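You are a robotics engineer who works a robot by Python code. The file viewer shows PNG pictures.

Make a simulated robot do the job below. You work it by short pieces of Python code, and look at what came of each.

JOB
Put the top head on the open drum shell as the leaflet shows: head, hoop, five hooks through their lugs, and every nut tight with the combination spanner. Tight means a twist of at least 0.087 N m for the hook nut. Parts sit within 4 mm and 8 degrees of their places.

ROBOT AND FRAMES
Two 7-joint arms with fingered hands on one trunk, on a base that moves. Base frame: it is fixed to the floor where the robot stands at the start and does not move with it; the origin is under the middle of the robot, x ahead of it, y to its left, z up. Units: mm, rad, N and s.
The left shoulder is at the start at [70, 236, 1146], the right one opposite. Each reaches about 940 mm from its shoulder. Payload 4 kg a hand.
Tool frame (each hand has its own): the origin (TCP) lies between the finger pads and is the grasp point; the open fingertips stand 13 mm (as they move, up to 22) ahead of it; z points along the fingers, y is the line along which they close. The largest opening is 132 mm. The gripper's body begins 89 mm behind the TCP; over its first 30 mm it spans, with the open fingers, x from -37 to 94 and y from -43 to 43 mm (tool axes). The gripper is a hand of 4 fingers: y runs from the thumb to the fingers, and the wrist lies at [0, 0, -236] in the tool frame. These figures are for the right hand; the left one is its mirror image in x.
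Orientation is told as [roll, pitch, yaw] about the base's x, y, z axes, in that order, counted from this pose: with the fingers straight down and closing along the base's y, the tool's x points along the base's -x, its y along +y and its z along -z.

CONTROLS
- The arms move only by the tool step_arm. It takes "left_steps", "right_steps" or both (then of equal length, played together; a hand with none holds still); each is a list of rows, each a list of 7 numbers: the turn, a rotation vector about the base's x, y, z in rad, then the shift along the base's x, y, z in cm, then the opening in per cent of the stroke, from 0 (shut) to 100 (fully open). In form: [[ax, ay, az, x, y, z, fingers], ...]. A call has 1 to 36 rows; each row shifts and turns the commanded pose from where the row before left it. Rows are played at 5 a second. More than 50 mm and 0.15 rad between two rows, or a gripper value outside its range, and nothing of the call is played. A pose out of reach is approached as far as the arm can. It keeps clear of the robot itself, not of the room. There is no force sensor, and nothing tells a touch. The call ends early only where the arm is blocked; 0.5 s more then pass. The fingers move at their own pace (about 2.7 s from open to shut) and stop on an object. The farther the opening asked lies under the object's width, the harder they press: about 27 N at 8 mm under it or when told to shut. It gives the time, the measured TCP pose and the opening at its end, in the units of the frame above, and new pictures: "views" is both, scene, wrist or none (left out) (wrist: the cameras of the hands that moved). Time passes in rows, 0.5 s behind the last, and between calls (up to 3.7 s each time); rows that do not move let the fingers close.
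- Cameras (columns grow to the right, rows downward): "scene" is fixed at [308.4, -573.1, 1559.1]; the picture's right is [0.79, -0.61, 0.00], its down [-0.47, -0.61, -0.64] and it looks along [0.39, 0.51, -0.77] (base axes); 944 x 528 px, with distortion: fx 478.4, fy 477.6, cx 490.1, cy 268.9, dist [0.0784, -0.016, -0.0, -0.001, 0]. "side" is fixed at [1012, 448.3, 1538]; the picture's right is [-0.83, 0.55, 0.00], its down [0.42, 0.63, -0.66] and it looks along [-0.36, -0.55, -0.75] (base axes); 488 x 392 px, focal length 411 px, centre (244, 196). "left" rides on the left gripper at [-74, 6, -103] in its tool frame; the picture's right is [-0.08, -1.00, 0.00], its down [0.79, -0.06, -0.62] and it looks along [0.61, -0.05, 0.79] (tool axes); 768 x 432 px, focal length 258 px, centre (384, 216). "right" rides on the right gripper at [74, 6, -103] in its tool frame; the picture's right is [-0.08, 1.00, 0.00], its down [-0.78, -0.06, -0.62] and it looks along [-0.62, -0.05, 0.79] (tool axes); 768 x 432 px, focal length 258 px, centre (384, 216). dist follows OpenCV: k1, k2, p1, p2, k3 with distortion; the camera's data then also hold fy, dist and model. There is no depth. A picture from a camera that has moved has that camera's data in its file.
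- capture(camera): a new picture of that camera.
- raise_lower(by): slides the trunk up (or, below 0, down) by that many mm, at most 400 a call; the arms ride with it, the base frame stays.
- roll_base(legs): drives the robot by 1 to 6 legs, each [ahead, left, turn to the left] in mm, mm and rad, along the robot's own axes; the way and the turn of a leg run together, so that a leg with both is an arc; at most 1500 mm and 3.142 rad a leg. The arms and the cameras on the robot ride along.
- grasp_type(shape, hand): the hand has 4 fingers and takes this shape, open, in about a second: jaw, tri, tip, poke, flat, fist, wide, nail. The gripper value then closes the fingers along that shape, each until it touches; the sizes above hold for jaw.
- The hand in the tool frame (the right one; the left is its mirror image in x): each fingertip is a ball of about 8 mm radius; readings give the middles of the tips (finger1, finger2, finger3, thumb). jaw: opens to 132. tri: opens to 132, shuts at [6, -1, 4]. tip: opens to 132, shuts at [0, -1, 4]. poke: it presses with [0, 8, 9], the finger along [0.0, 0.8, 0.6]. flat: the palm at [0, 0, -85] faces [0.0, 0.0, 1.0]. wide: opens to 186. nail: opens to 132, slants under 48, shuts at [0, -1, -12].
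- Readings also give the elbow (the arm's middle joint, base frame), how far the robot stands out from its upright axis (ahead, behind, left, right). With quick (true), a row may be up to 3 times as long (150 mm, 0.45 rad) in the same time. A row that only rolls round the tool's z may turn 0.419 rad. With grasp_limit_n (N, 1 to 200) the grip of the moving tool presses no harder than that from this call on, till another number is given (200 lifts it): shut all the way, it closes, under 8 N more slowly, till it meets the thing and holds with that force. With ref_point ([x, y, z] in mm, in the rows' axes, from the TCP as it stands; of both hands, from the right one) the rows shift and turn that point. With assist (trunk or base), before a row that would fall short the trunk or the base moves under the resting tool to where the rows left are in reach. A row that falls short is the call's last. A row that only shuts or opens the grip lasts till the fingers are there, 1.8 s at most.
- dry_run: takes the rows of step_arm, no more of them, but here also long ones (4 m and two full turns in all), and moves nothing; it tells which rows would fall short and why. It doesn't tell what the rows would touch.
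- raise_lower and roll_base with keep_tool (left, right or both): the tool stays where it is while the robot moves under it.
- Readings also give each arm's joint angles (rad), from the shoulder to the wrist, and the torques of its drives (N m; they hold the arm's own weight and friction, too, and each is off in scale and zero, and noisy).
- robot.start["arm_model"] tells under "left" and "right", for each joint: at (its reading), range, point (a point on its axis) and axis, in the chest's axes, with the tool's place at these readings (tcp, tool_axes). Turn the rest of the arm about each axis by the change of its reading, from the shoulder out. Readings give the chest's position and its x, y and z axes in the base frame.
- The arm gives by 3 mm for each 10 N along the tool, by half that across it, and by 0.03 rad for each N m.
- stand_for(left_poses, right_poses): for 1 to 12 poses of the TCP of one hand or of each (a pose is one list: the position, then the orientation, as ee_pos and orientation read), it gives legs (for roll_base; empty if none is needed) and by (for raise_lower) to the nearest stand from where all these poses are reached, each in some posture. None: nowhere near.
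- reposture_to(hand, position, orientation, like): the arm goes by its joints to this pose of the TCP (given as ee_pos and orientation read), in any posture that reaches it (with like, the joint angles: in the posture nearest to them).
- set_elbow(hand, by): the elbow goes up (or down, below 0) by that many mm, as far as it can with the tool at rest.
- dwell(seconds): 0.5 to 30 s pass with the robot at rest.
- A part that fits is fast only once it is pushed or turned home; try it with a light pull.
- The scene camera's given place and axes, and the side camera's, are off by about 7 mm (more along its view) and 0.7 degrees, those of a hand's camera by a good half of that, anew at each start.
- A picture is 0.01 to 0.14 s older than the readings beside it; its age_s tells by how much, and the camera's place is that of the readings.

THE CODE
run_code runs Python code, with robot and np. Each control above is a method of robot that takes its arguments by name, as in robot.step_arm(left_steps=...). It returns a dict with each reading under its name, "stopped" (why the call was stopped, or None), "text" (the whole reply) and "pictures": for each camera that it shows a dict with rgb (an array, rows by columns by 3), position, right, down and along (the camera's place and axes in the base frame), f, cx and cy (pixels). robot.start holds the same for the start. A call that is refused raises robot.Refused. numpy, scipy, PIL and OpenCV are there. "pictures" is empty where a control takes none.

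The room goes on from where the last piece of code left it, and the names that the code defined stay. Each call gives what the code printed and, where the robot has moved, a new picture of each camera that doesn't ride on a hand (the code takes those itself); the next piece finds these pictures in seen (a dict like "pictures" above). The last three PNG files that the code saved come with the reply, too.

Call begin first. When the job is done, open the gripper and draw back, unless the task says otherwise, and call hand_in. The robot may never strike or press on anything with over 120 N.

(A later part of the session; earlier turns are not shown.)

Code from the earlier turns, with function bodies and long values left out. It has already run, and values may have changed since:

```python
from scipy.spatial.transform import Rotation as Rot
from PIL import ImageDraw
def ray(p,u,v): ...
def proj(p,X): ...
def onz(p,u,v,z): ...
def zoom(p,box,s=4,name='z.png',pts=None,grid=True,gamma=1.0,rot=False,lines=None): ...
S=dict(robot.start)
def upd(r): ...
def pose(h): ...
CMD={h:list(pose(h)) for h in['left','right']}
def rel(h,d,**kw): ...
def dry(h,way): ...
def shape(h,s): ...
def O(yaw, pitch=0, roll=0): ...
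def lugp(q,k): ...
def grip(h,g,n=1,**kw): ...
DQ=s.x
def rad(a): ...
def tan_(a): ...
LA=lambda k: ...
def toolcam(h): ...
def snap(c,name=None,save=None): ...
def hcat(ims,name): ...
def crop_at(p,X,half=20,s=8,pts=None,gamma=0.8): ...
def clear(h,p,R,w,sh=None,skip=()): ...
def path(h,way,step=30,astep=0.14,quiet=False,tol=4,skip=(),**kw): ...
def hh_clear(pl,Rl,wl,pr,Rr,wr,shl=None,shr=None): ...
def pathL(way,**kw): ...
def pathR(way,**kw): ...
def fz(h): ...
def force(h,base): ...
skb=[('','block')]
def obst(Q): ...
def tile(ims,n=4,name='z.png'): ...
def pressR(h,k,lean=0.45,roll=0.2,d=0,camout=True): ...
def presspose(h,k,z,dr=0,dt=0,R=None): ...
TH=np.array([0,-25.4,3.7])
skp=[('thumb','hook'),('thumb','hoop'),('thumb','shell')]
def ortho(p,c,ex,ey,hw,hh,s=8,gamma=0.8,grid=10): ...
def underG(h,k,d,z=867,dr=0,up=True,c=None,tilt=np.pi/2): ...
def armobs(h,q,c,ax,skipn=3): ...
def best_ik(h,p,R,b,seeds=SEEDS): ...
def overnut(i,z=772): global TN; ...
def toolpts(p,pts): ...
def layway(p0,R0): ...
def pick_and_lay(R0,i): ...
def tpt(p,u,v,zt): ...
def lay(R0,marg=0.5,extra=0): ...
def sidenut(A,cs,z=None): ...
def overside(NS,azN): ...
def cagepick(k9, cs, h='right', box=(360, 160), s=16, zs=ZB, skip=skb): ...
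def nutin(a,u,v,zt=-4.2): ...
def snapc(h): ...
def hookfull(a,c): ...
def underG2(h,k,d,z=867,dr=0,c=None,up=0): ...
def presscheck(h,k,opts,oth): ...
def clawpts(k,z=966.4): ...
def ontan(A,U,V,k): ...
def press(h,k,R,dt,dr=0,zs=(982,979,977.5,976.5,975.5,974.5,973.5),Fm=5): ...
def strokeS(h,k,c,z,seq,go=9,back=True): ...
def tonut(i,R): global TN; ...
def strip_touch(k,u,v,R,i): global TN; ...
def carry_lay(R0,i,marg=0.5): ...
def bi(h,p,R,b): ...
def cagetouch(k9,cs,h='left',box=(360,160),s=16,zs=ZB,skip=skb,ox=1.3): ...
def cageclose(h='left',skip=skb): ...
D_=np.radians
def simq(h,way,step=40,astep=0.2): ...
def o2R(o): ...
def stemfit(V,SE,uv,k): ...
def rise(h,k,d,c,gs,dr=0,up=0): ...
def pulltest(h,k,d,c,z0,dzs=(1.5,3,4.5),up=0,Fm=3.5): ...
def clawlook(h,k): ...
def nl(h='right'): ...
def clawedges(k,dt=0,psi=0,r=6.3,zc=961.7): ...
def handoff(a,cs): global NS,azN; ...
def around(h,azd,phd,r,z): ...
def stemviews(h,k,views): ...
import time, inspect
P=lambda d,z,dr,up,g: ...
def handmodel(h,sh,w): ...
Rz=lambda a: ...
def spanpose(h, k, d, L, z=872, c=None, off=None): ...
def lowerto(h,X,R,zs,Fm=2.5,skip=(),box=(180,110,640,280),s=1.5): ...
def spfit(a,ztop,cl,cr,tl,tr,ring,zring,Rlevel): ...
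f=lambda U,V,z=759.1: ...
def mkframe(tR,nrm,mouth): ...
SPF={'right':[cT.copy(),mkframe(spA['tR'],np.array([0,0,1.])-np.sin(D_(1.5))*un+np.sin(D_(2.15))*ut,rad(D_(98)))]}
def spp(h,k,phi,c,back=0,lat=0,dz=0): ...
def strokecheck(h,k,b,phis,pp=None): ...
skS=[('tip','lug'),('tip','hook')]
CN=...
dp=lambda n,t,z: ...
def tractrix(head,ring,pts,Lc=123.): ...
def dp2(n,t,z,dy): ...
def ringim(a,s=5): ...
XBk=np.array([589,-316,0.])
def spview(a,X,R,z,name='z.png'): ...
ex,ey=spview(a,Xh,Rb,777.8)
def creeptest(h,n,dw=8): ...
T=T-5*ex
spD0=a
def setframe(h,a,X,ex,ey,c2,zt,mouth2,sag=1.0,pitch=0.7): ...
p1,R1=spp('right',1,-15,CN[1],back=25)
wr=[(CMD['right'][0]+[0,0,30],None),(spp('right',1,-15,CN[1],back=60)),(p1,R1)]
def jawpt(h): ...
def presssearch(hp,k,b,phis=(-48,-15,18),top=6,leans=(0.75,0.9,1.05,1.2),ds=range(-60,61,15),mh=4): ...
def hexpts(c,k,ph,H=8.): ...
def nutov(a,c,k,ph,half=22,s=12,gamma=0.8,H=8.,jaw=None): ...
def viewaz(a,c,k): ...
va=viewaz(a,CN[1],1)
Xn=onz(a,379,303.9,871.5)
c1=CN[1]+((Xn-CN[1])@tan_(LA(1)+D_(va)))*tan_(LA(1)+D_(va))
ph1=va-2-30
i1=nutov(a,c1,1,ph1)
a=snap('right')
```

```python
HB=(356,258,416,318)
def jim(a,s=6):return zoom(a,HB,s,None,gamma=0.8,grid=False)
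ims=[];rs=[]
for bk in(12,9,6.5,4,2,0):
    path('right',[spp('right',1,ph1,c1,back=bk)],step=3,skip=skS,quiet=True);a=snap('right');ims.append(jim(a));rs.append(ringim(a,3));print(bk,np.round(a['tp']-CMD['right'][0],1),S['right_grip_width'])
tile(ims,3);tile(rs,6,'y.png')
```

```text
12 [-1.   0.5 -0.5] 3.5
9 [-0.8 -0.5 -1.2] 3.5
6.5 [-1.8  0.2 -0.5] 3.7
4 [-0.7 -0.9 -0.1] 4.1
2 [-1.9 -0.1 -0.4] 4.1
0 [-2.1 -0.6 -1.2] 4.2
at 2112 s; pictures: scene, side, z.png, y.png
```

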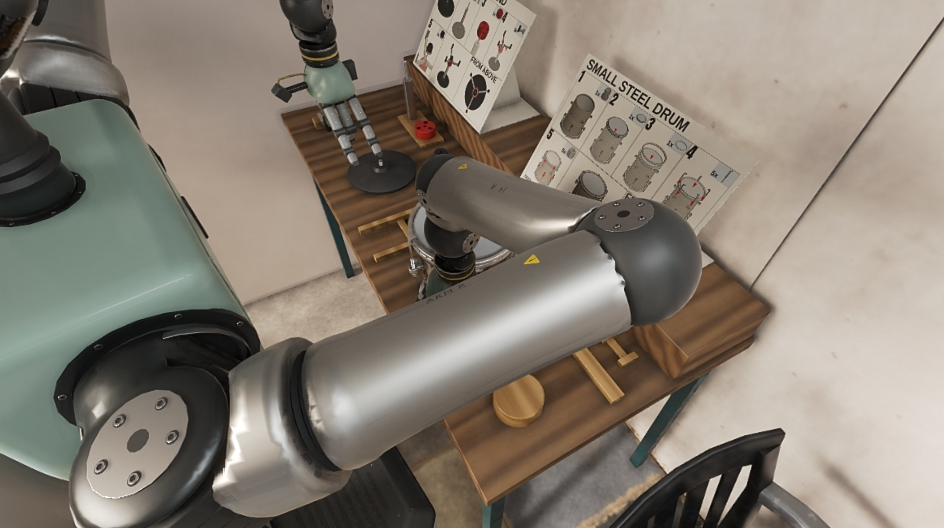

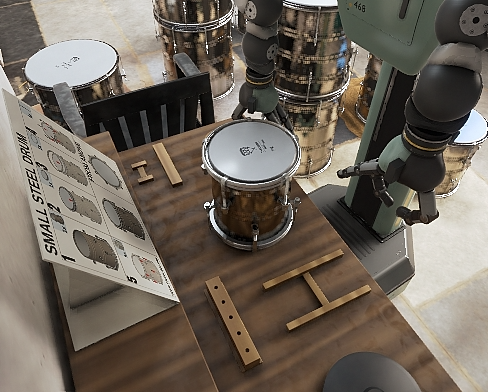

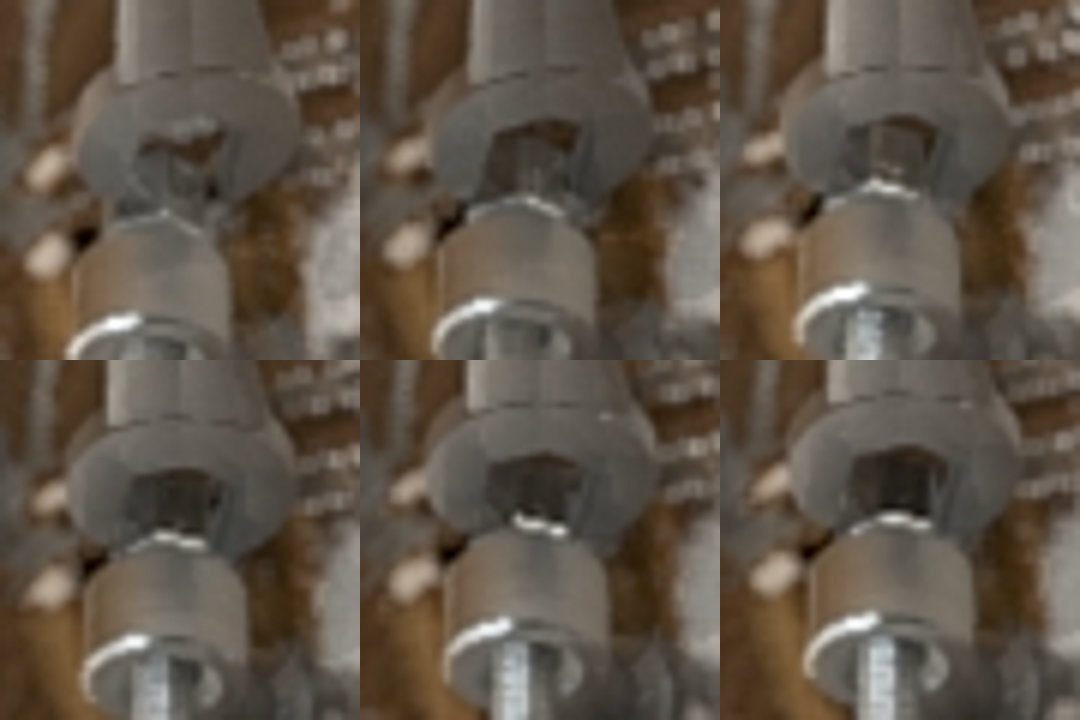

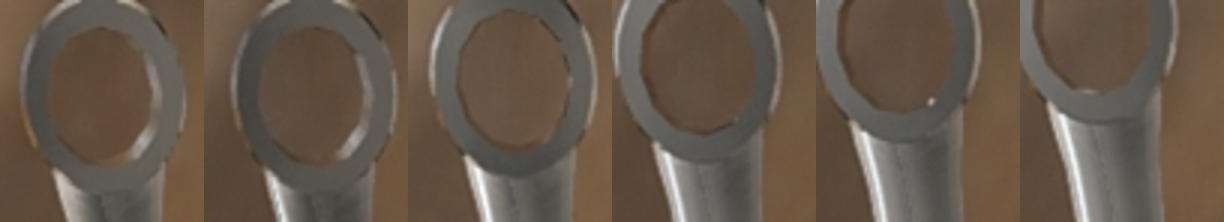

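```python
path('right',[spp('right',1,ph1,c1,back=16)],step=3,skip=skS,quiet=True);upd(robot.dwell(seconds=0.5));a=snap('right',save='r.png')
hcat([zoom(a,(350,255,420,325),10,None,gamma=0.8),ringim(a,6)],'z.png');print(S['right_grip_width'])
```

```text
3.6
at 2114 s; pictures: scene, side, r.png, z.png
```

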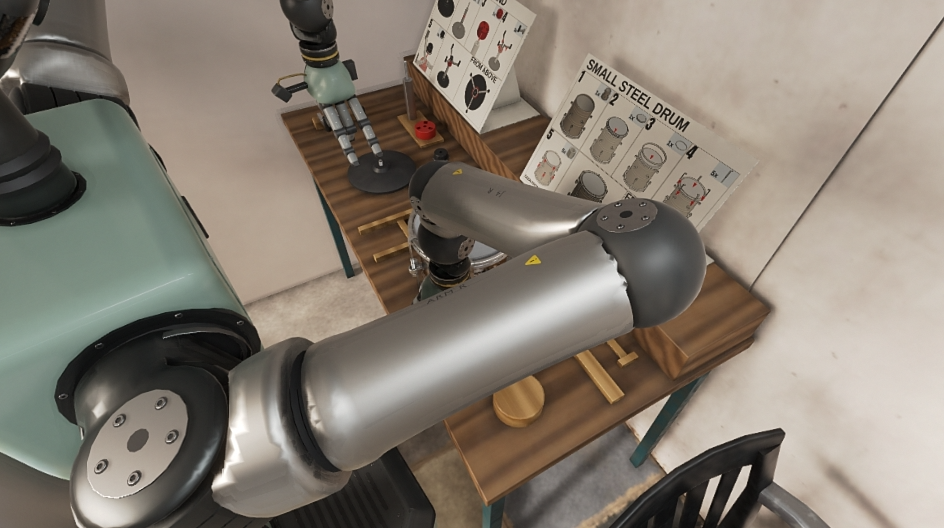

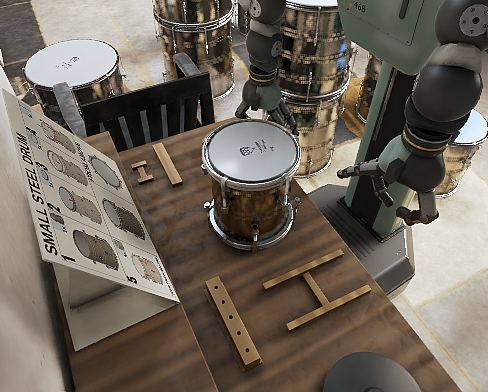

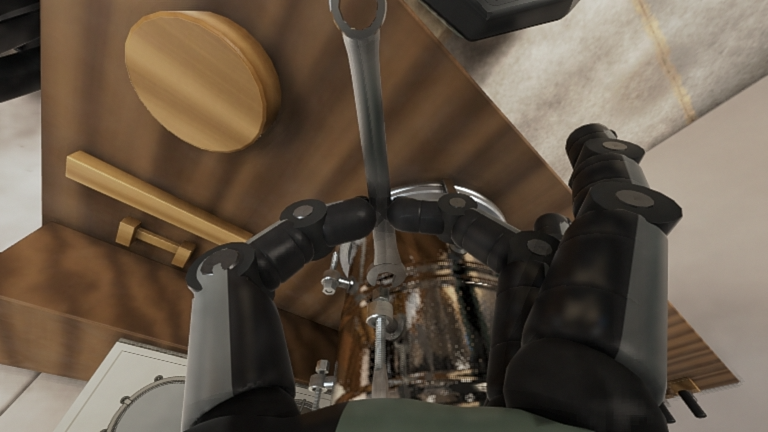

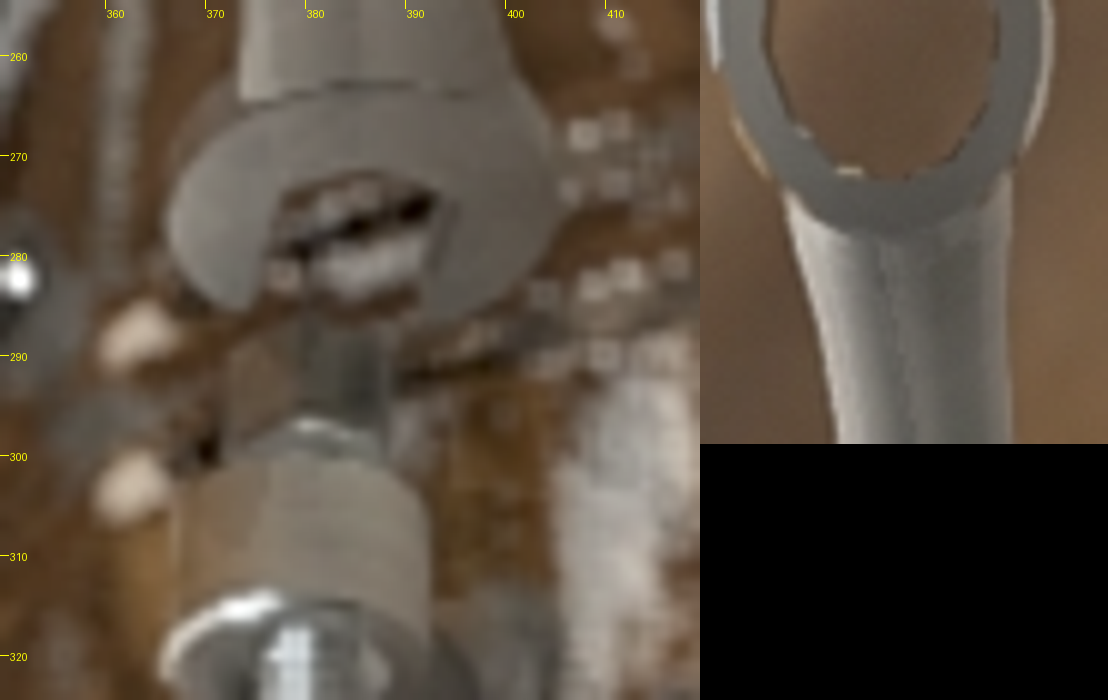

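```python
RB=O(D_(61));exB=np.r_[RB[:2,0],0];eyB=np.cross([0,0,1],exB)
def toblock(h,R,off=0):
    ex_=np.r_[R[:2,0],0]*(1 if h=='right' else -1);X=XBk+off*ex_
    path(h,[(X+[0,0,815],R),(X+[0,0,782],R)],step=15,astep=0.12,skip=skb,quiet=True);path(h,[(X+[0,0,774.3],R)],step=2,skip=skb,tol=2,quiet=True)
    grip(h,8,2,grasp_limit_n=5);grip(h,16,2);return X
pathR([spp('right',1,ph1,c1,back=45),(np.array([560,-270,850.]),RB)],step=15,skip=skS)
Xp=toblock('right',RB,-6)
T=Xp+10*exB
path('right',[(T+[0,0,778],RB)],step=4,skip=skb,tol=2,quiet=True);upd(robot.dwell(seconds=0.5));a=snap('right');spview(a,T,RB,778.3)
```

```text
hand-hand (257.9, 'sparetip', 'spare')
right p=[ 558.1 -270.4  850. ] o=[-0.002  0.003  1.066] w=3.6 err=[-1.9 -0.4  0. ] aerr=[-0.004 -0.     0.001] q=[ 1.87  0.58 -2.08  2.2  -1.16  0.01  0.49]
tp rel [  0.2  -0.2 777.3]
at 2124 s; pictures: scene, side, z.png
```

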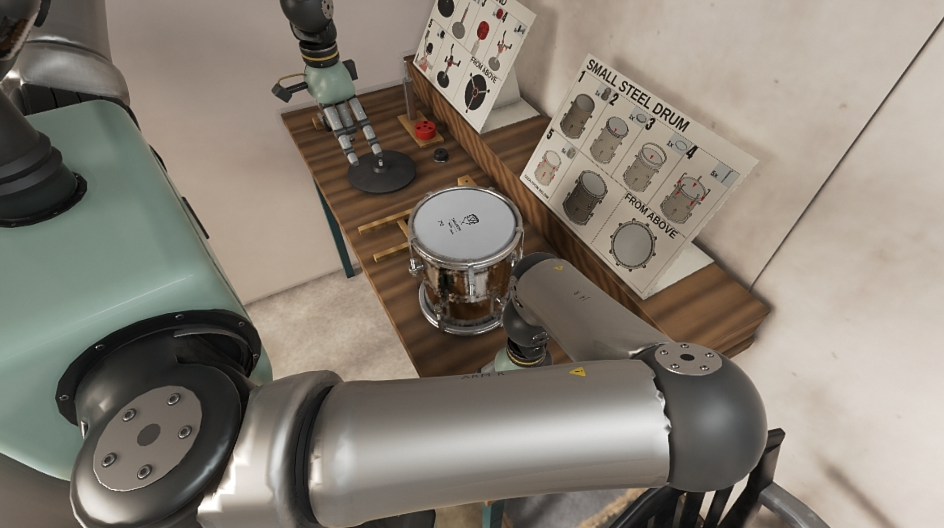

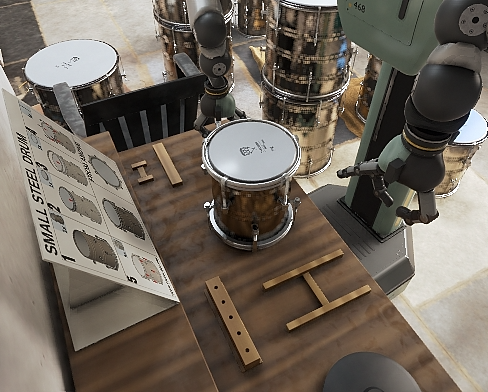

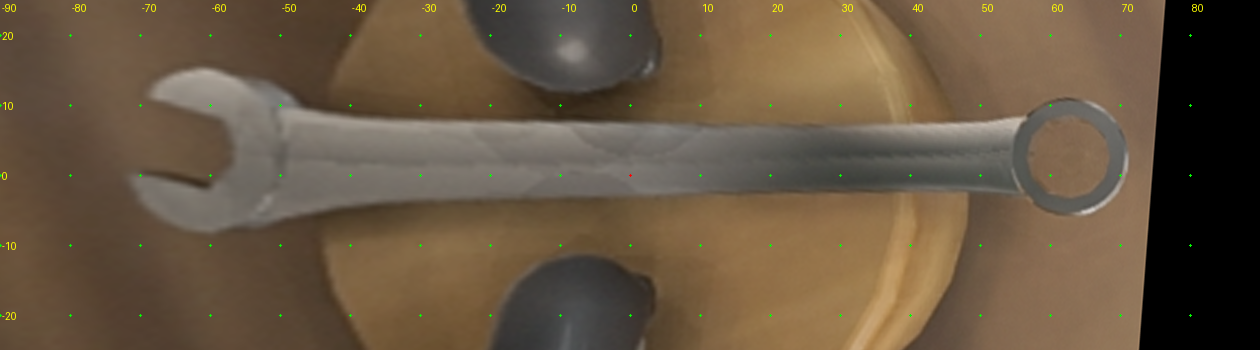

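```python
from scipy.ndimage import map_coordinates, gaussian_filter
from scipy.optimize import minimize
def ringfit(a,x0=None,dbg=False):
    h=a['hand'];cam=toolcam(h);sg=1 if h=='right' else -1
    I=gaussian_filter(np.sqrt(a['rgb'][:150,290:470].astype(float)),(0.7,0.7,0));th=np.linspace(0,2*np.pi,48,endpoint=False);U=np.c_[np.cos(th),np.sin(th),0*th]
    def samp(P):
        uv=proj(cam,P);ok=uv[:,1]>1;return np.stack([map_coordinates(I[...,c],[uv[:,1],uv[:,0]-290],order=1,mode='nearest') for c in range(3)],1),ok
    def sc(p,dr=0.45):
        s=0
        for r,m in((7.9,(sg*U[:,0]>-0.7)),(5.75,np.ones(48,bool))):
            A,o1=samp(p+(r-dr)*U[m]);B,o2=samp(p+(r+dr)*U[m]);s+=(np.minimum(np.linalg.norm(A-B,axis=1),2.5)*o1*o2).sum()
        return -s
    x0=np.array([sg*62,-2,-7.5]) if x0 is None else np.array(x0,float)
    best=min(((sc(x0+[dx,dy,0],0.7),dx,dy) for dx in np.arange(-6,6.1,0.75) for dy in np.arange(-4.5,4.6,0.75)))
    p=x0+[best[1],best[2],0];r=minimize(lambda v:sc(np.r_[v,x0[2]]),p[:2],method='Nelder-Mead',options=dict(initial_simplex=p[:2]+np.array([[0,0],[.4,0],[0,.4]]),xatol=0.02,fatol=0.05))
    return np.r_[r.x,x0[2]],round(-r.fun)
def pickblock(h,T,R,g=1.7):
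    path(h,[(T+[0,0,773],R)],step=2,skip=skb,tol=2,quiet=True);a0=snap(h)
    grip(h,g,5,grasp_limit_n=6);w=S[h+'_grip_width']
    rel(h,[0,0,8],step=2,quiet=True,skip=skb);upd(robot.dwell(seconds=6));a=snap(h);print('w',w,S[h+'_grip_width'],ringfit(a0),ringfit(a));return a0,a
T=T+1.0*eyB
spD0,spD1=pickblock('right',T,RB)
hcat([zoom(s_,(360,262,412,300),10,None,gamma=0.9) for s_ in(spD0,spD1)]+[ringim(spD1)],'y.png');spview(spD0,T,RB,778.3)
```

```text
w 3.3 3.0 (array([61.531, -1.68 , -7.5  ]), 154) (array([61.428, -2.446, -7.5  ]), 174)
tp rel [  1.6   0.1 774.3]
at 2133 s; pictures: scene, side, y.png, z.png
```

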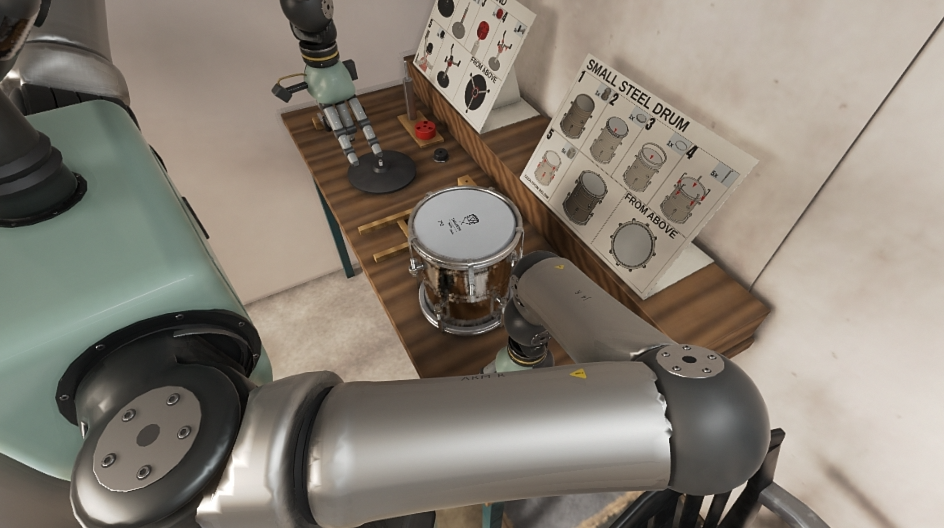

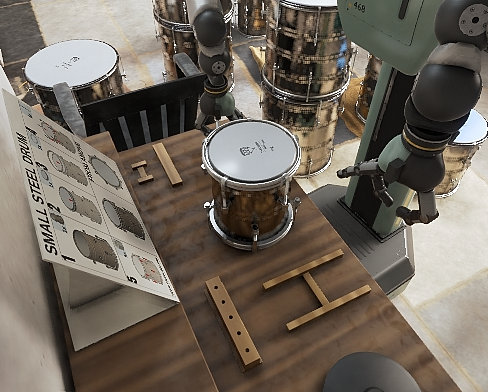

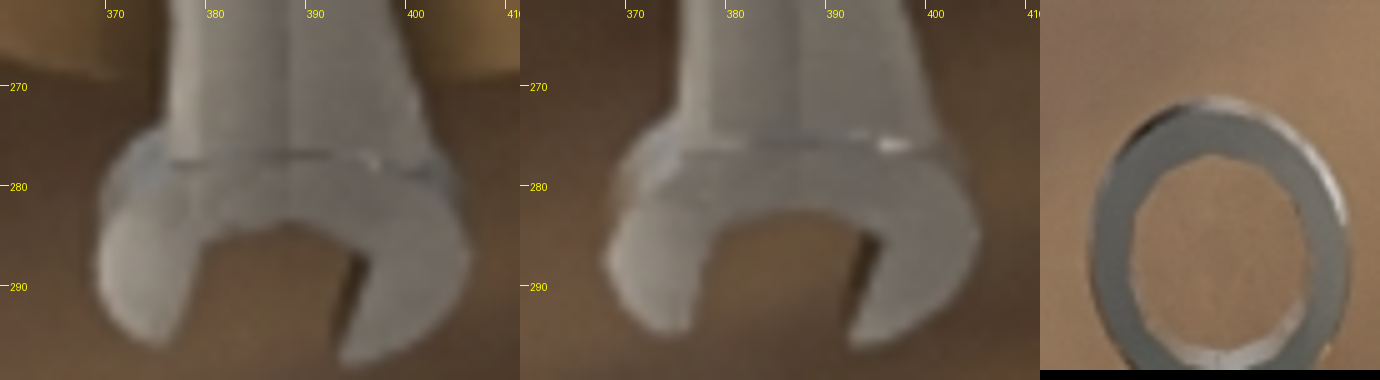

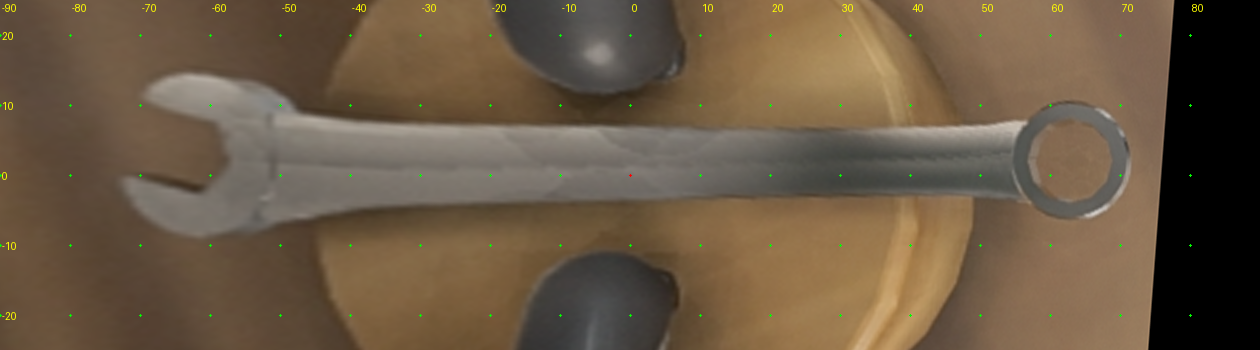

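```python
RING={};FLIP=-1
def sethead(h,u,v,ring,roll=0):
    cam=toolcam(h);sg=1 if h=='right' else -1;o,d=ray(cam,u,v);xh=ring[0]-sg*125;P=o+d*(xh-o[0])/d[0];c=P+[0,0,2]
    hd=np.r_[(c-ring)[:2],0];hd/=np.linalg.norm(hd);up=np.array([0,np.sin(D_(roll)),-1.]);up/=np.linalg.norm(up)
    m=Rot.from_rotvec(up*D_(14.2*FLIP)).as_matrix()@hd;SPF[h]=[c,mkframe(np.eye(3),up,m)];RING[h]=np.array(ring);print('head',np.round(c,1))
sethead('right',386.3,287.8,ringfit(spD1)[0]);print(np.round(SPF['right'][1],3))
wr=[(CMD['right'][0]+[0,0,30],None),spp('right',1,-15,c1,back=65),spp('right',1,-15,c1,back=45)];pathR(wr,step=15,skip=skb)
pathL([(np.array([590,200,1050.]),O(D_(190)))],step=30)
shape('left','tip');grip('left',24,4,grasp_limit_n=200)
RP1=pressR('left',1,1.0,0.22,3,True)
for ph in(-48,-15,20):print(ph,hh_clear(*presspose('left',1,975,dr=0.5,R=RP1),32,*spp('right',1,ph,c1),4),clear('right',*spp('right',1,ph,c1),4))
wl=[(np.array([640,60,1060.]),O(D_(225))),presspose('left',1,1045,dr=-50,R=pressR('left',1,0.5,0.1,0,True)),presspose('left',1,1010,dr=-10,R=RP1),presspose('left',1,988,R=RP1)]
print(simq('left',wl),dry('left',wl+[presspose('left',1,970,R=RP1)])[:200])
```

```text
head [-63.6  -3.5  -1.6]
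[[ 0.967  0.254  0.   ]
 [ 0.254 -0.967  0.   ]
 [ 0.     0.    -1.   ]]
hand-hand (288.1, 'sparetip', 'box')
right p=[ 536.8 -239.2  868. ] o=[-0.003  0.004  1.054] w=3.0 err=[-1.   0.1 -1.9] aerr=[-0.005 -0.001 -0.002] q=[ 1.89  0.51 -1.99  2.26 -1.2   0.05  0.64]
hand-hand (258.2, 'sparetip', 'box')
left p=[ 592.2  197.9 1049.3] o=[-0.004 -0.001 -2.961] w=9.7 err=[ 2.2 -2.1 -0.7] aerr=[0.004 0.002 0.006] q=[ 2.62  0.92 -2.37  2.1  -1.38  0.54  1.17]
-48 (8.5, 'thumbdist', 'box') (14.9, 'palm', 'hoop')
-15 (11.0, 'thumbdist', 'box') (20.0, 'palm', 'hook1')
20 (12.4, 'thumbdist', 'box') (15.0, 'palm', 'hoop')
((0.16, 5, 0), (43, 'shell', 24), array([ 1.63,  0.77, -1.76,  1.88, -0.52,  0.55,  2.61])) every row is in reach
left fingertips at the last pose, as now bent (base frame): [[722.0, -185.0, 1010.0], [654.0, -165.0, 975.0], [736.0, -161.0, 973.0], [607.0, -150.0, 970.0]]
at 2142 s; pictures: scene, side
```

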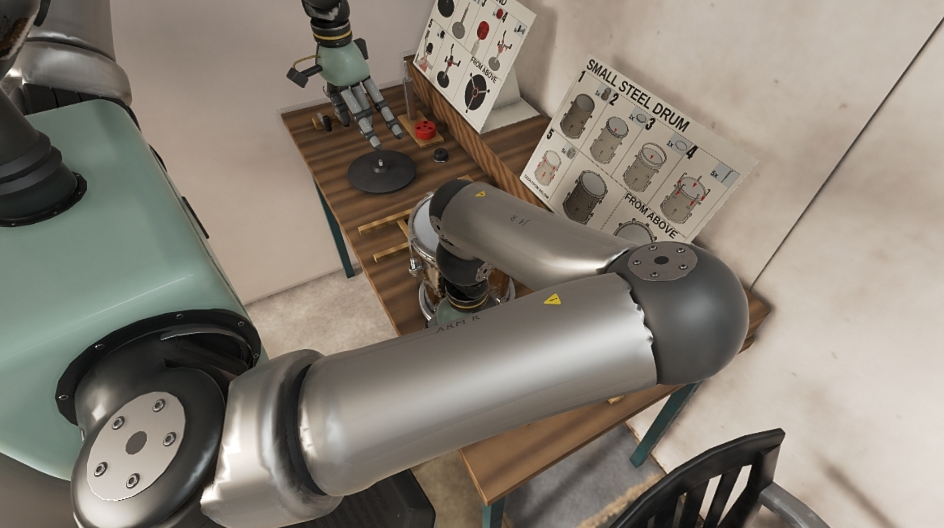

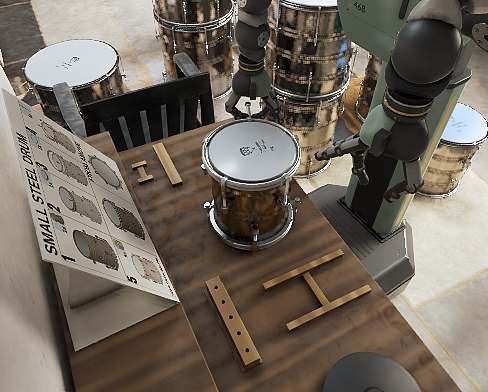

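```python
pathL(wl[:2],step=30,skip=skp);upd(robot.dwell(seconds=0.5))
pathL([presspose('left',1,1010,dr=-25,R=RP1)],step=20,skip=skp);upd(robot.dwell(seconds=0.5));a1=snap('left',save='l.png')
pathL([presspose('left',1,988,R=RP1)],step=10,skip=skp);upd(robot.dwell(seconds=0.5));a=snap('left');print(np.round(a['tp']-CMD['left'][0],1))
hcat([crop_at(a1,clawpts(1)[2],24,13,gamma=0.7,pts=clawedges(1,r=7.2,zc=960)),crop_at(a,clawpts(1)[2]+[0,0,8],39,8,gamma=0.7,pts=clawedges(1,r=7.2,zc=960))],'z.png')
```

```text
hand-hand (79.6, 'thumbtip', 'box')
left p=[ 655.7 -119.8 1049.6] o=[ 0.103 -0.5   -2.082] w=32.1 err=[ 0.4 -5.4 -0.9] aerr=[-0.001 -0.002  0.   ] q=[ 2.06  0.52 -1.86  1.76 -0.95  0.66  2.55]
hand-hand (52.6, 'thumbtip', 'box')
left p=[ 643.8 -133.1 1013.5] o=[ 0.211 -1.    -2.022] w=32.1 err=[-1.  -2.8 -1.4] aerr=[ 0.002  0.004 -0.001] q=[ 1.67  0.81 -1.74  1.87 -0.56  0.61  2.61]
hand-hand (34.7, 'thumbtip', 'box')
left p=[ 632.1 -153.6  991.1] o=[ 0.221 -1.001 -2.03 ] w=32.1 err=[-0.5 -1.4 -1.8] aerr=[-0.001 -0.    -0.001] q=[ 1.61  0.78 -1.73  1.9  -0.54  0.53  2.61]
[-0.2 -1.6 -1.8]
at 2149 s; pictures: scene, side, l.png, z.png
```

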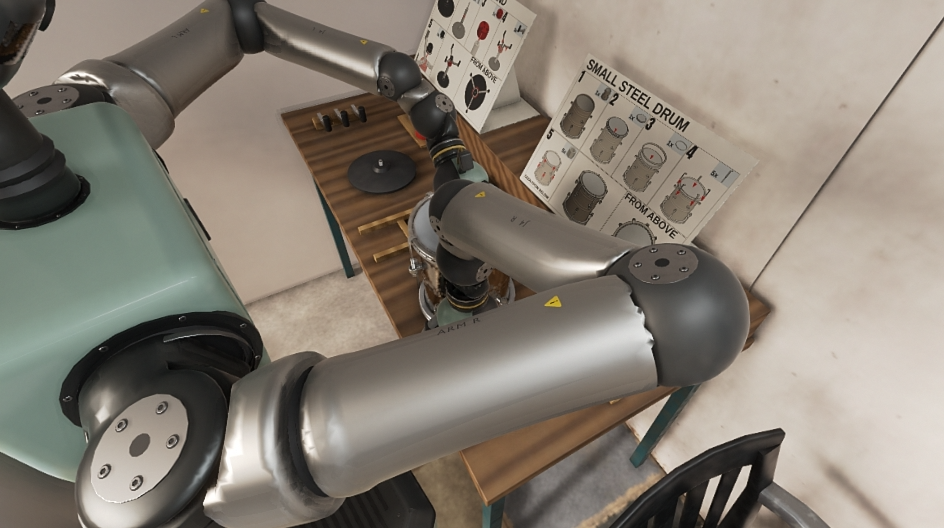

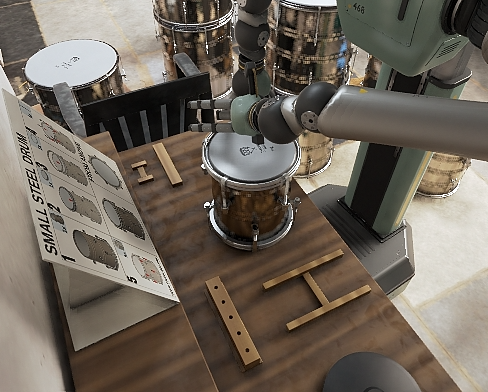

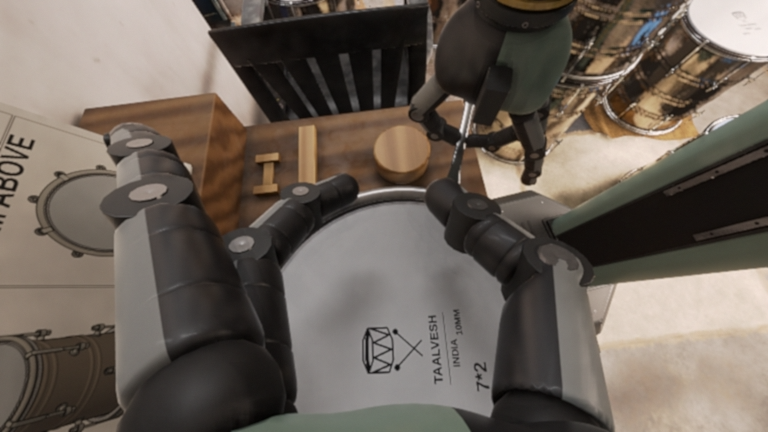

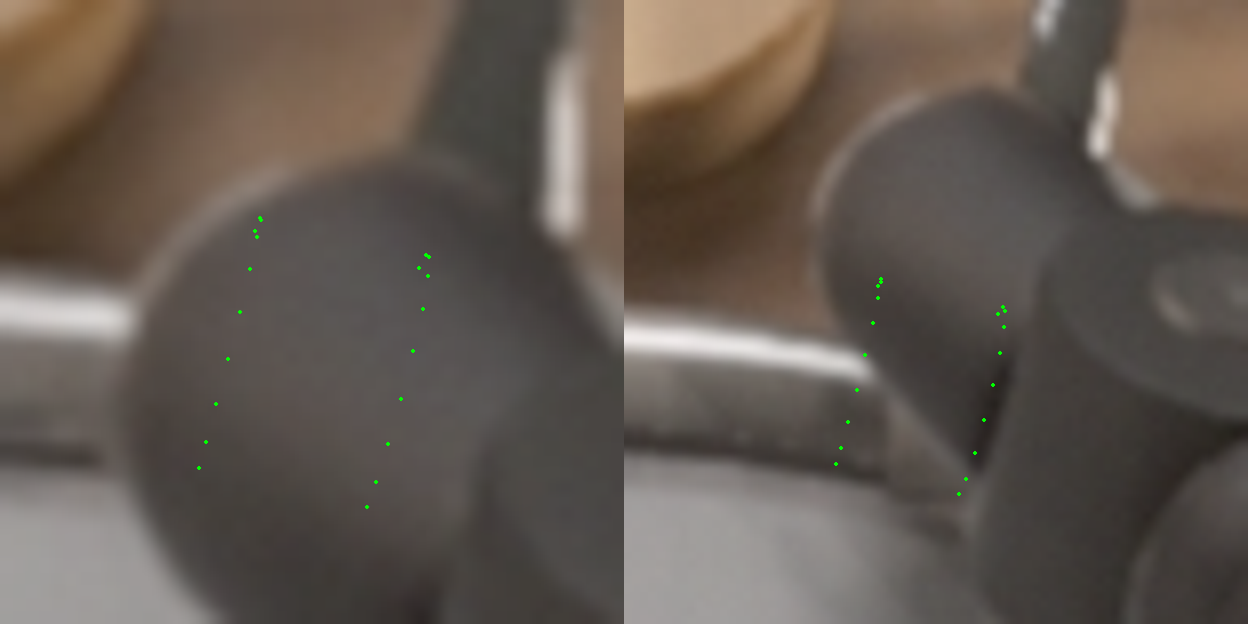

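```python
def clawview(h,k,R,z=990,dt=-24,psis=(0,),s=13,dtt=0):
    path(h,[presspose(h,k,z,dt=dt,R=R)],step=10,skip=skp,quiet=True,tol=1);upd(robot.dwell(seconds=0.5));a=snap(h)
    X=np.r_[DQ[:2],963]+98.4*rad(LA(k));im=ortho(a,X,-tan_(LA(k)),rad(LA(k)),18,18,s=16,grid=5,gamma=0.7)
    return a,im
a,im=clawview('left',1,RP1);hcat([im,crop_at(a,clawpts(1)[2],24,12,gamma=0.7,pts=clawedges(1,r=7.2,zc=960))],'z.png');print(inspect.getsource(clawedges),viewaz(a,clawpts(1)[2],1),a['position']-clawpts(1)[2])
```

```text
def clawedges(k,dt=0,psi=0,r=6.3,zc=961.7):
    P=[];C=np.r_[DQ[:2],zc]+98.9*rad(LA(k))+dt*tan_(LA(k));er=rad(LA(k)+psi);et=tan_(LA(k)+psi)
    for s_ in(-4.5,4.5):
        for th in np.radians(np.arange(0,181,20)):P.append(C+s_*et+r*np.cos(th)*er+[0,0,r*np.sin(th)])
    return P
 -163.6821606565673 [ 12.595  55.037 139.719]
at 2151 s; pictures: scene, side, z.png
```

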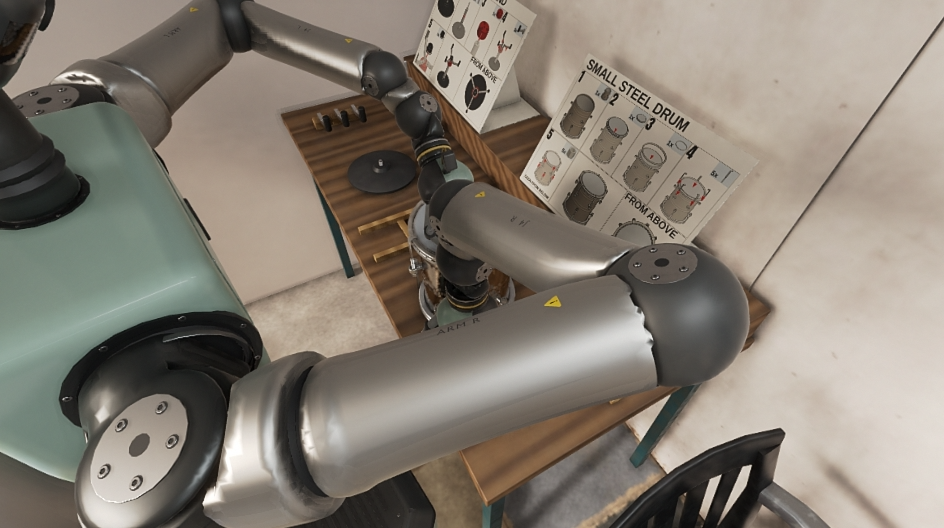

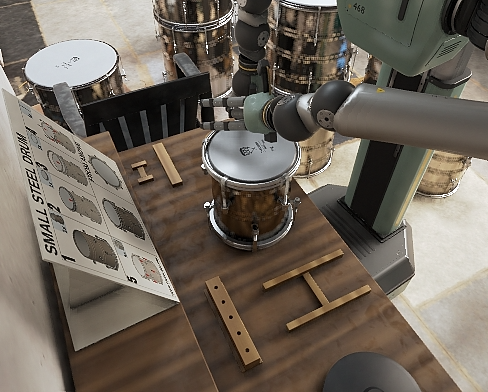

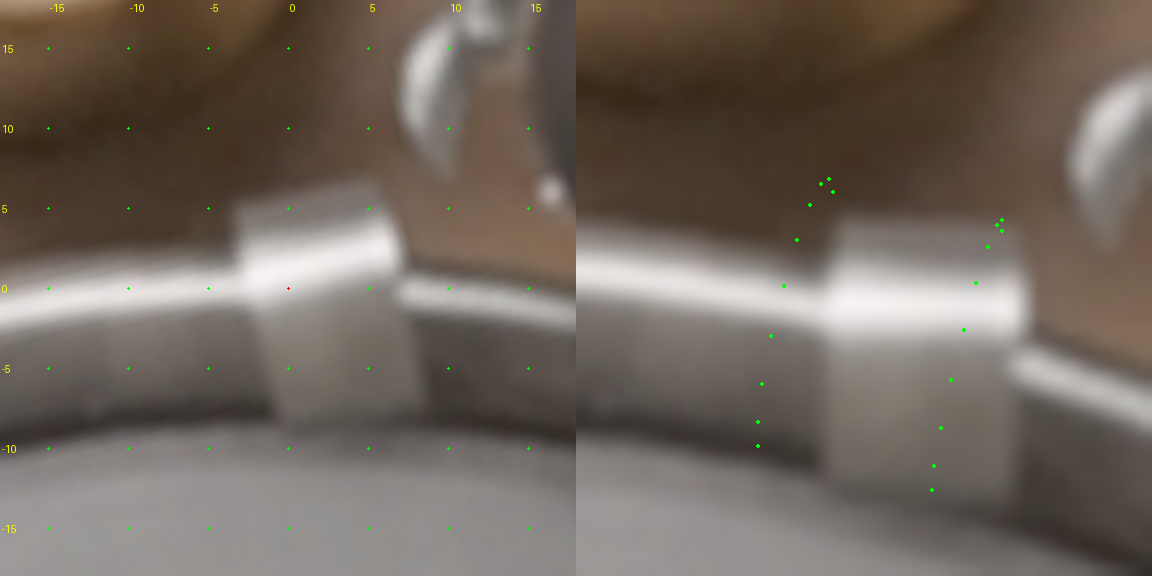

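```python
path('left',[presspose('left',1,988,dr=0,dt=-2,R=RP1)],step=10,skip=skp,quiet=True,tol=1)
a,z1=press('left',1,RP1,-2.0,0.0,zs=(982,979,977,975,973.5,972,970.5,969,968),Fm=9)
print(hh_clear(*pose('left'),32,*spp('right',1,-48,c1),4),clear('left',*pose('left'),32,skip=skp),S['left_fingertips'])
```

```text
982 [-0. -0. -0.] [ 0.5 -2.8 -0.2]
979 [-1.5  1.8  1.8] [-0.9 -1.9 -0.7]
977 [-0.3  0.8  1.7] [-0.8 -3.  -0.9]
975 [-0.2 -2.1  3. ] [-0.9 -3.7 -0.2]
973.5 [-1.1 -4.1  3.7] [-1.  -3.5  2. ]
972 [-2.2  0.   7.3] [-0.9 -4.6  4.3]
970.5 [-0.9 -0.9  9.6] [-0.8 -4.4  5.7]
(5.7, 'thumbdist', 'box') (8.4, 'sparedist', 'hook2') [[-22.3, 97.9, -7.6], [0.3, 24.1, 4.7], [21.9, 101.0, -10.9], [-0.1, -24.9, 3.0]]
at 2156 s; pictures: scene, side, z.png
```

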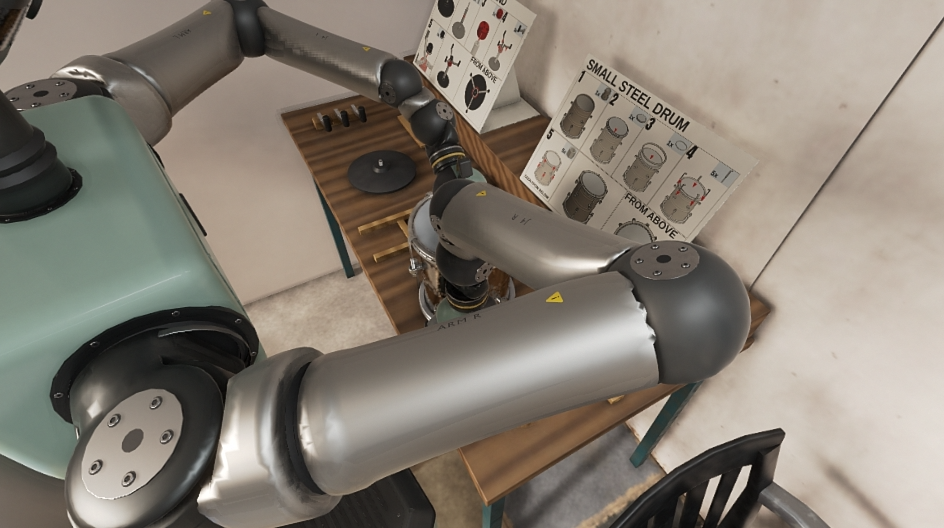

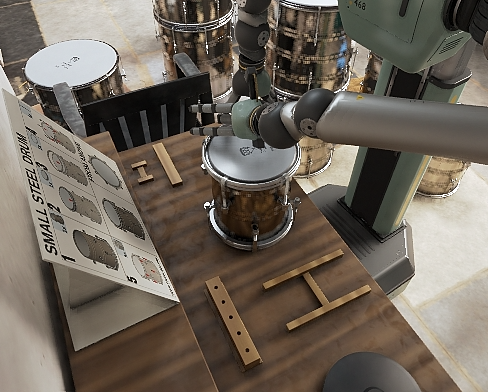

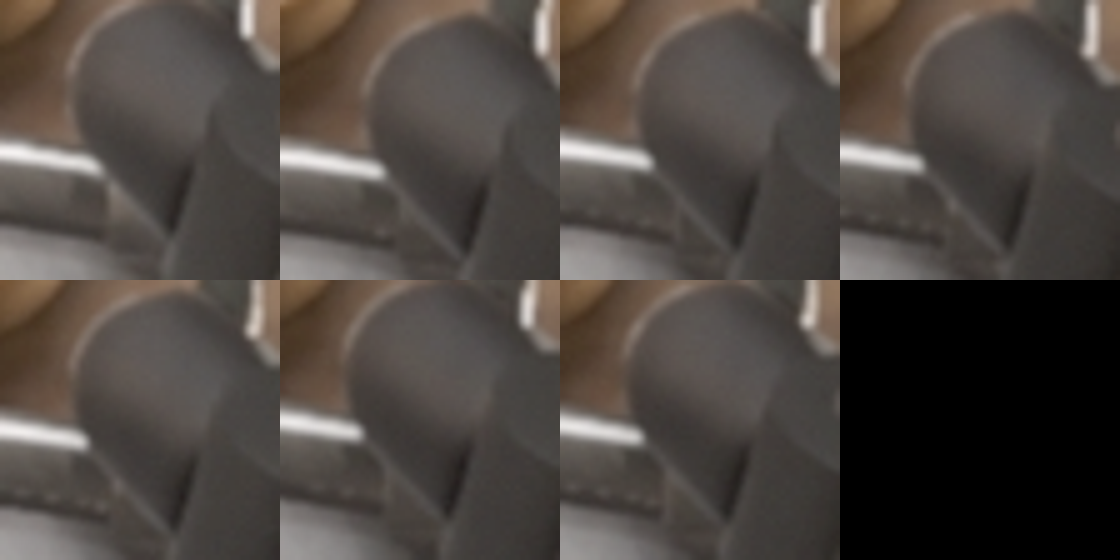

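```python
PR={}
def thumbrt(h,k,n=2):
    P=[]
    for i in range(n):
        a=snap(h);P.append(a['tp']+a['tR']@TH)
    v=np.mean(P,0)-np.r_[DQ[:2],0];return np.round([v@rad(LA(k)),v@tan_(LA(k)),v[2]],1)
def press2(h,k,R,dr,dt,zs=(979,976,974,972.5,971,970,969,968),Fm=9.5):
    path(h,[presspose(h,k,982,dr=dr,dt=dt,R=R)],step=4,quiet=True,skip=skp,tol=0);base=fz(h)[1];print('hover',thumbrt(h,k))
    for z in zs:
        path(h,[presspose(h,k,z,dr=dr,dt=dt,R=R)],step=4,quiet=True,skip=skp,tol=0);F=force(h,base);t_=thumbrt(h,k,1);print(z,F,t_)
        if F[2]>Fm or (t_[2]-z)>7.5:break
    PR[h]=dict(k=k,R=R,dr=dr,dt=dt,z=z);return z
def unpress(h,z=983):
    d=PR[h];path(h,[presspose(h,d['k'],z,dr=d['dr'],dt=d['dt'],R=d['R'])],step=4,quiet=True,skip=skp,tol=0)
def repress(h,dz=0):
    d=PR[h];path(h,[presspose(h,d['k'],979,dr=d['dr'],dt=d['dt'],R=d['R']),presspose(h,d['k'],d['z']+dz,dr=d['dr'],dt=d['dt'],R=d['R'])],step=3,quiet=True,skip=skp,tol=0)
path('left',[presspose('left',1,982,dr=0,dt=-2,R=RP1)],step=4,quiet=True,skip=skp,tol=0)
press2('left',1,RP1,-2.8,-3.0)
print(hh_clear(*pose('left'),32,*spp('right',1,-48,c1),4))
pathR([spp('right',1,-15,c1,back=20)],step=8,skip=skS);upd(robot.dwell(seconds=0.5));a=snap('right');print(ringfit(a,RING['right']),np.round(a['tp']-CMD['right'][0],1))
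hcat([nutov(a,c1,1,-25,half=30,s=10),crop_at(snap('left'),clawpts(1)[2],30,10,gamma=0.7)],'z.png')
```

```text
hover [ 98.2  -1.9 981.4]
979 [-1.8  3.7  2.1] [ 98.   -2.2 978. ]
976 [-2.1  4.8  4.6] [ 97.9  -2.6 976.6]
974 [-2.7  1.8  7.1] [ 98.1  -2.3 977. ]
972.5 [-2.5  1.3  9.6] [ 98.4  -2.6 976.4]
(8.5, 'thumbdist', 'box')
hand-hand (21.8, 'thumbdist', 'box')
right p=[ 555.9 -222.6  869.5] o=[-0.003  0.004  1.054] w=3.0 err=[ 0.7 -1.2 -0.4] aerr=[-0.005 -0.001 -0.002] q=[ 1.86  0.46 -1.98  2.17 -1.2   0.06  0.62]
(array([61.277, -2.185, -7.5  ]), 154) [-0.2 -0.8  0.3]
at 2162 s; pictures: scene, side, z.png
```

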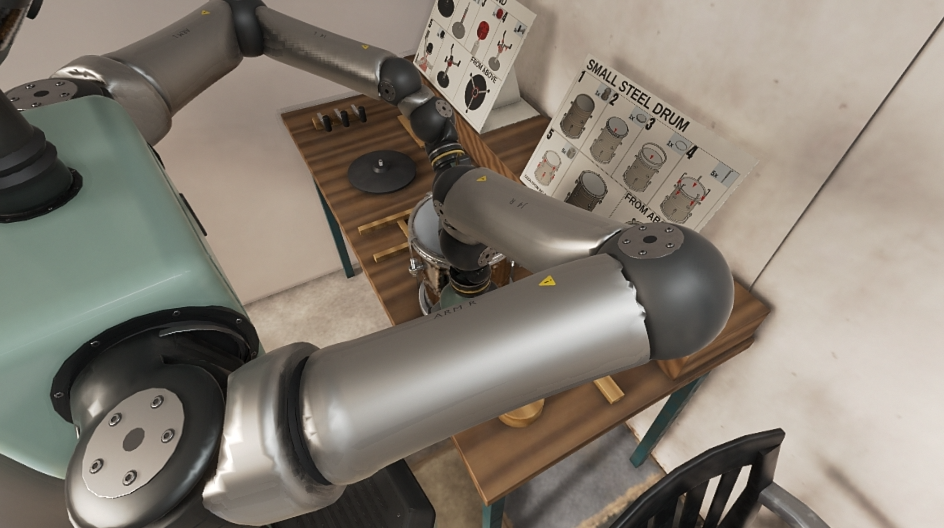

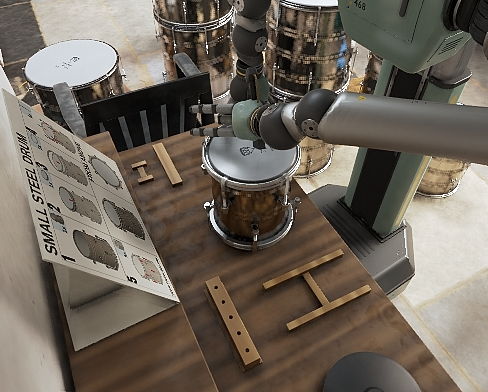

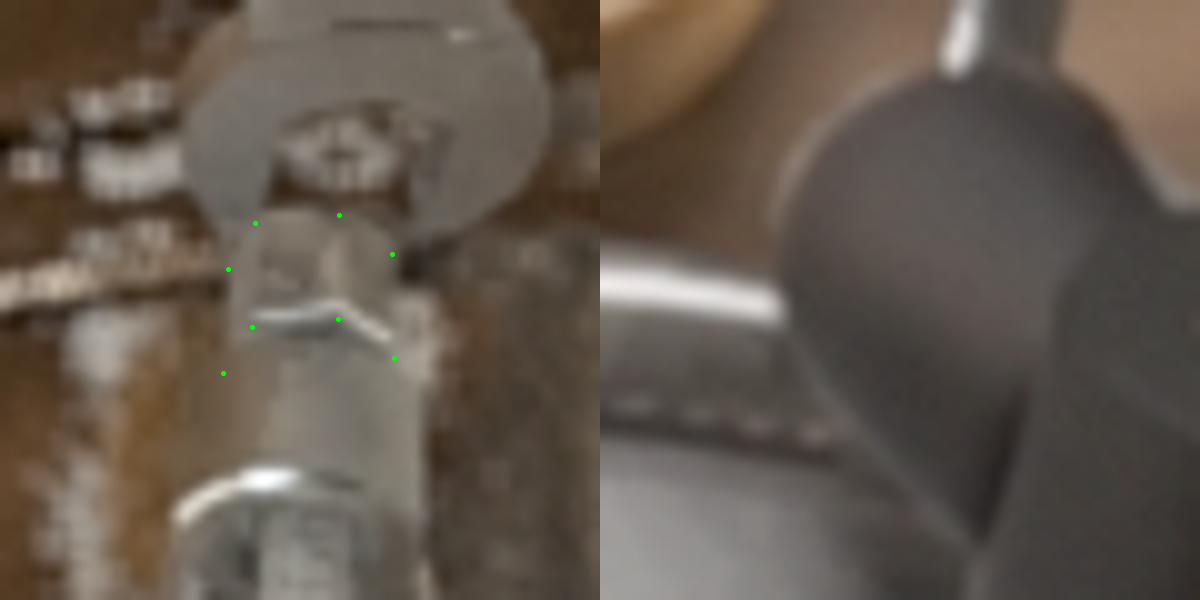

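```python
ENT=[(22,16,0.7),(22,12.5,0.7),(22,10.2,0.7),(15,9.5,0),(8,8.8,-0.9),(2,7,-0.7),(-2,4,-0.3),(0,1.5,0),(0,0,0)]
HB=(356,262,416,322)
def stepentry(h,k,ph,c,ent=ENT,slide=1.3):
    ims=[];ok=True
    for dl,b,s_ in ent:
        path(h,[spp(h,k,ph+dl,c,back=b,lat=s_)],step=3,astep=0.07,skip=skS,quiet=True);a=snap(h);ims.append(jim(a,5));r,q=ringfit(a,RING[h]);e=a['tp']-CMD[h][0];A=LA(k)+D_(ph+dl)
        print((dl,b,s_),'ring',np.round(r-RING[h],1)[:2],q,'err',np.round([e@rad(A),e@tan_(A),e[2]],1),S[h+'_grip_width'])
        if abs(r[0]-RING[h][0])>slide:ok=False;break
    tile(ims,5);return ok
c1=c1-[0,0,0.5]
print(stepentry('right',1,-25,c1))
```

```text
(22, 16, 0.7) ring [ 0.1 -0. ] 188 err [-0.8  0.3 -0.4] 3.0
(22, 12.5, 0.7) ring [ 0.1 -0.1] 188 err [ 0.2  0.5 -0.2] 3.0
(22, 10.2, 0.7) ring [ 0.2 -0.6] 188 err [-0.7  0.7 -0.5] 3.0
(15, 9.5, 0) ring [-0.  -0.2] 164 err [-0.5  0.4  0.5] 3.0
(8, 8.8, -0.9) ring [-0.1  0.3] 157 err [-0.1  0.9 -0.4] 3.0
(2, 7, -0.7) ring [ 0.2 -0.4] 161 err [ 1.  -0.3  0.4] 3.0
(-2, 4, -0.3) ring [ 2.1 -2.2] 155 err [1.6 1.8 0.3] 3.0
False
at 2169 s; pictures: scene, side, z.png
```

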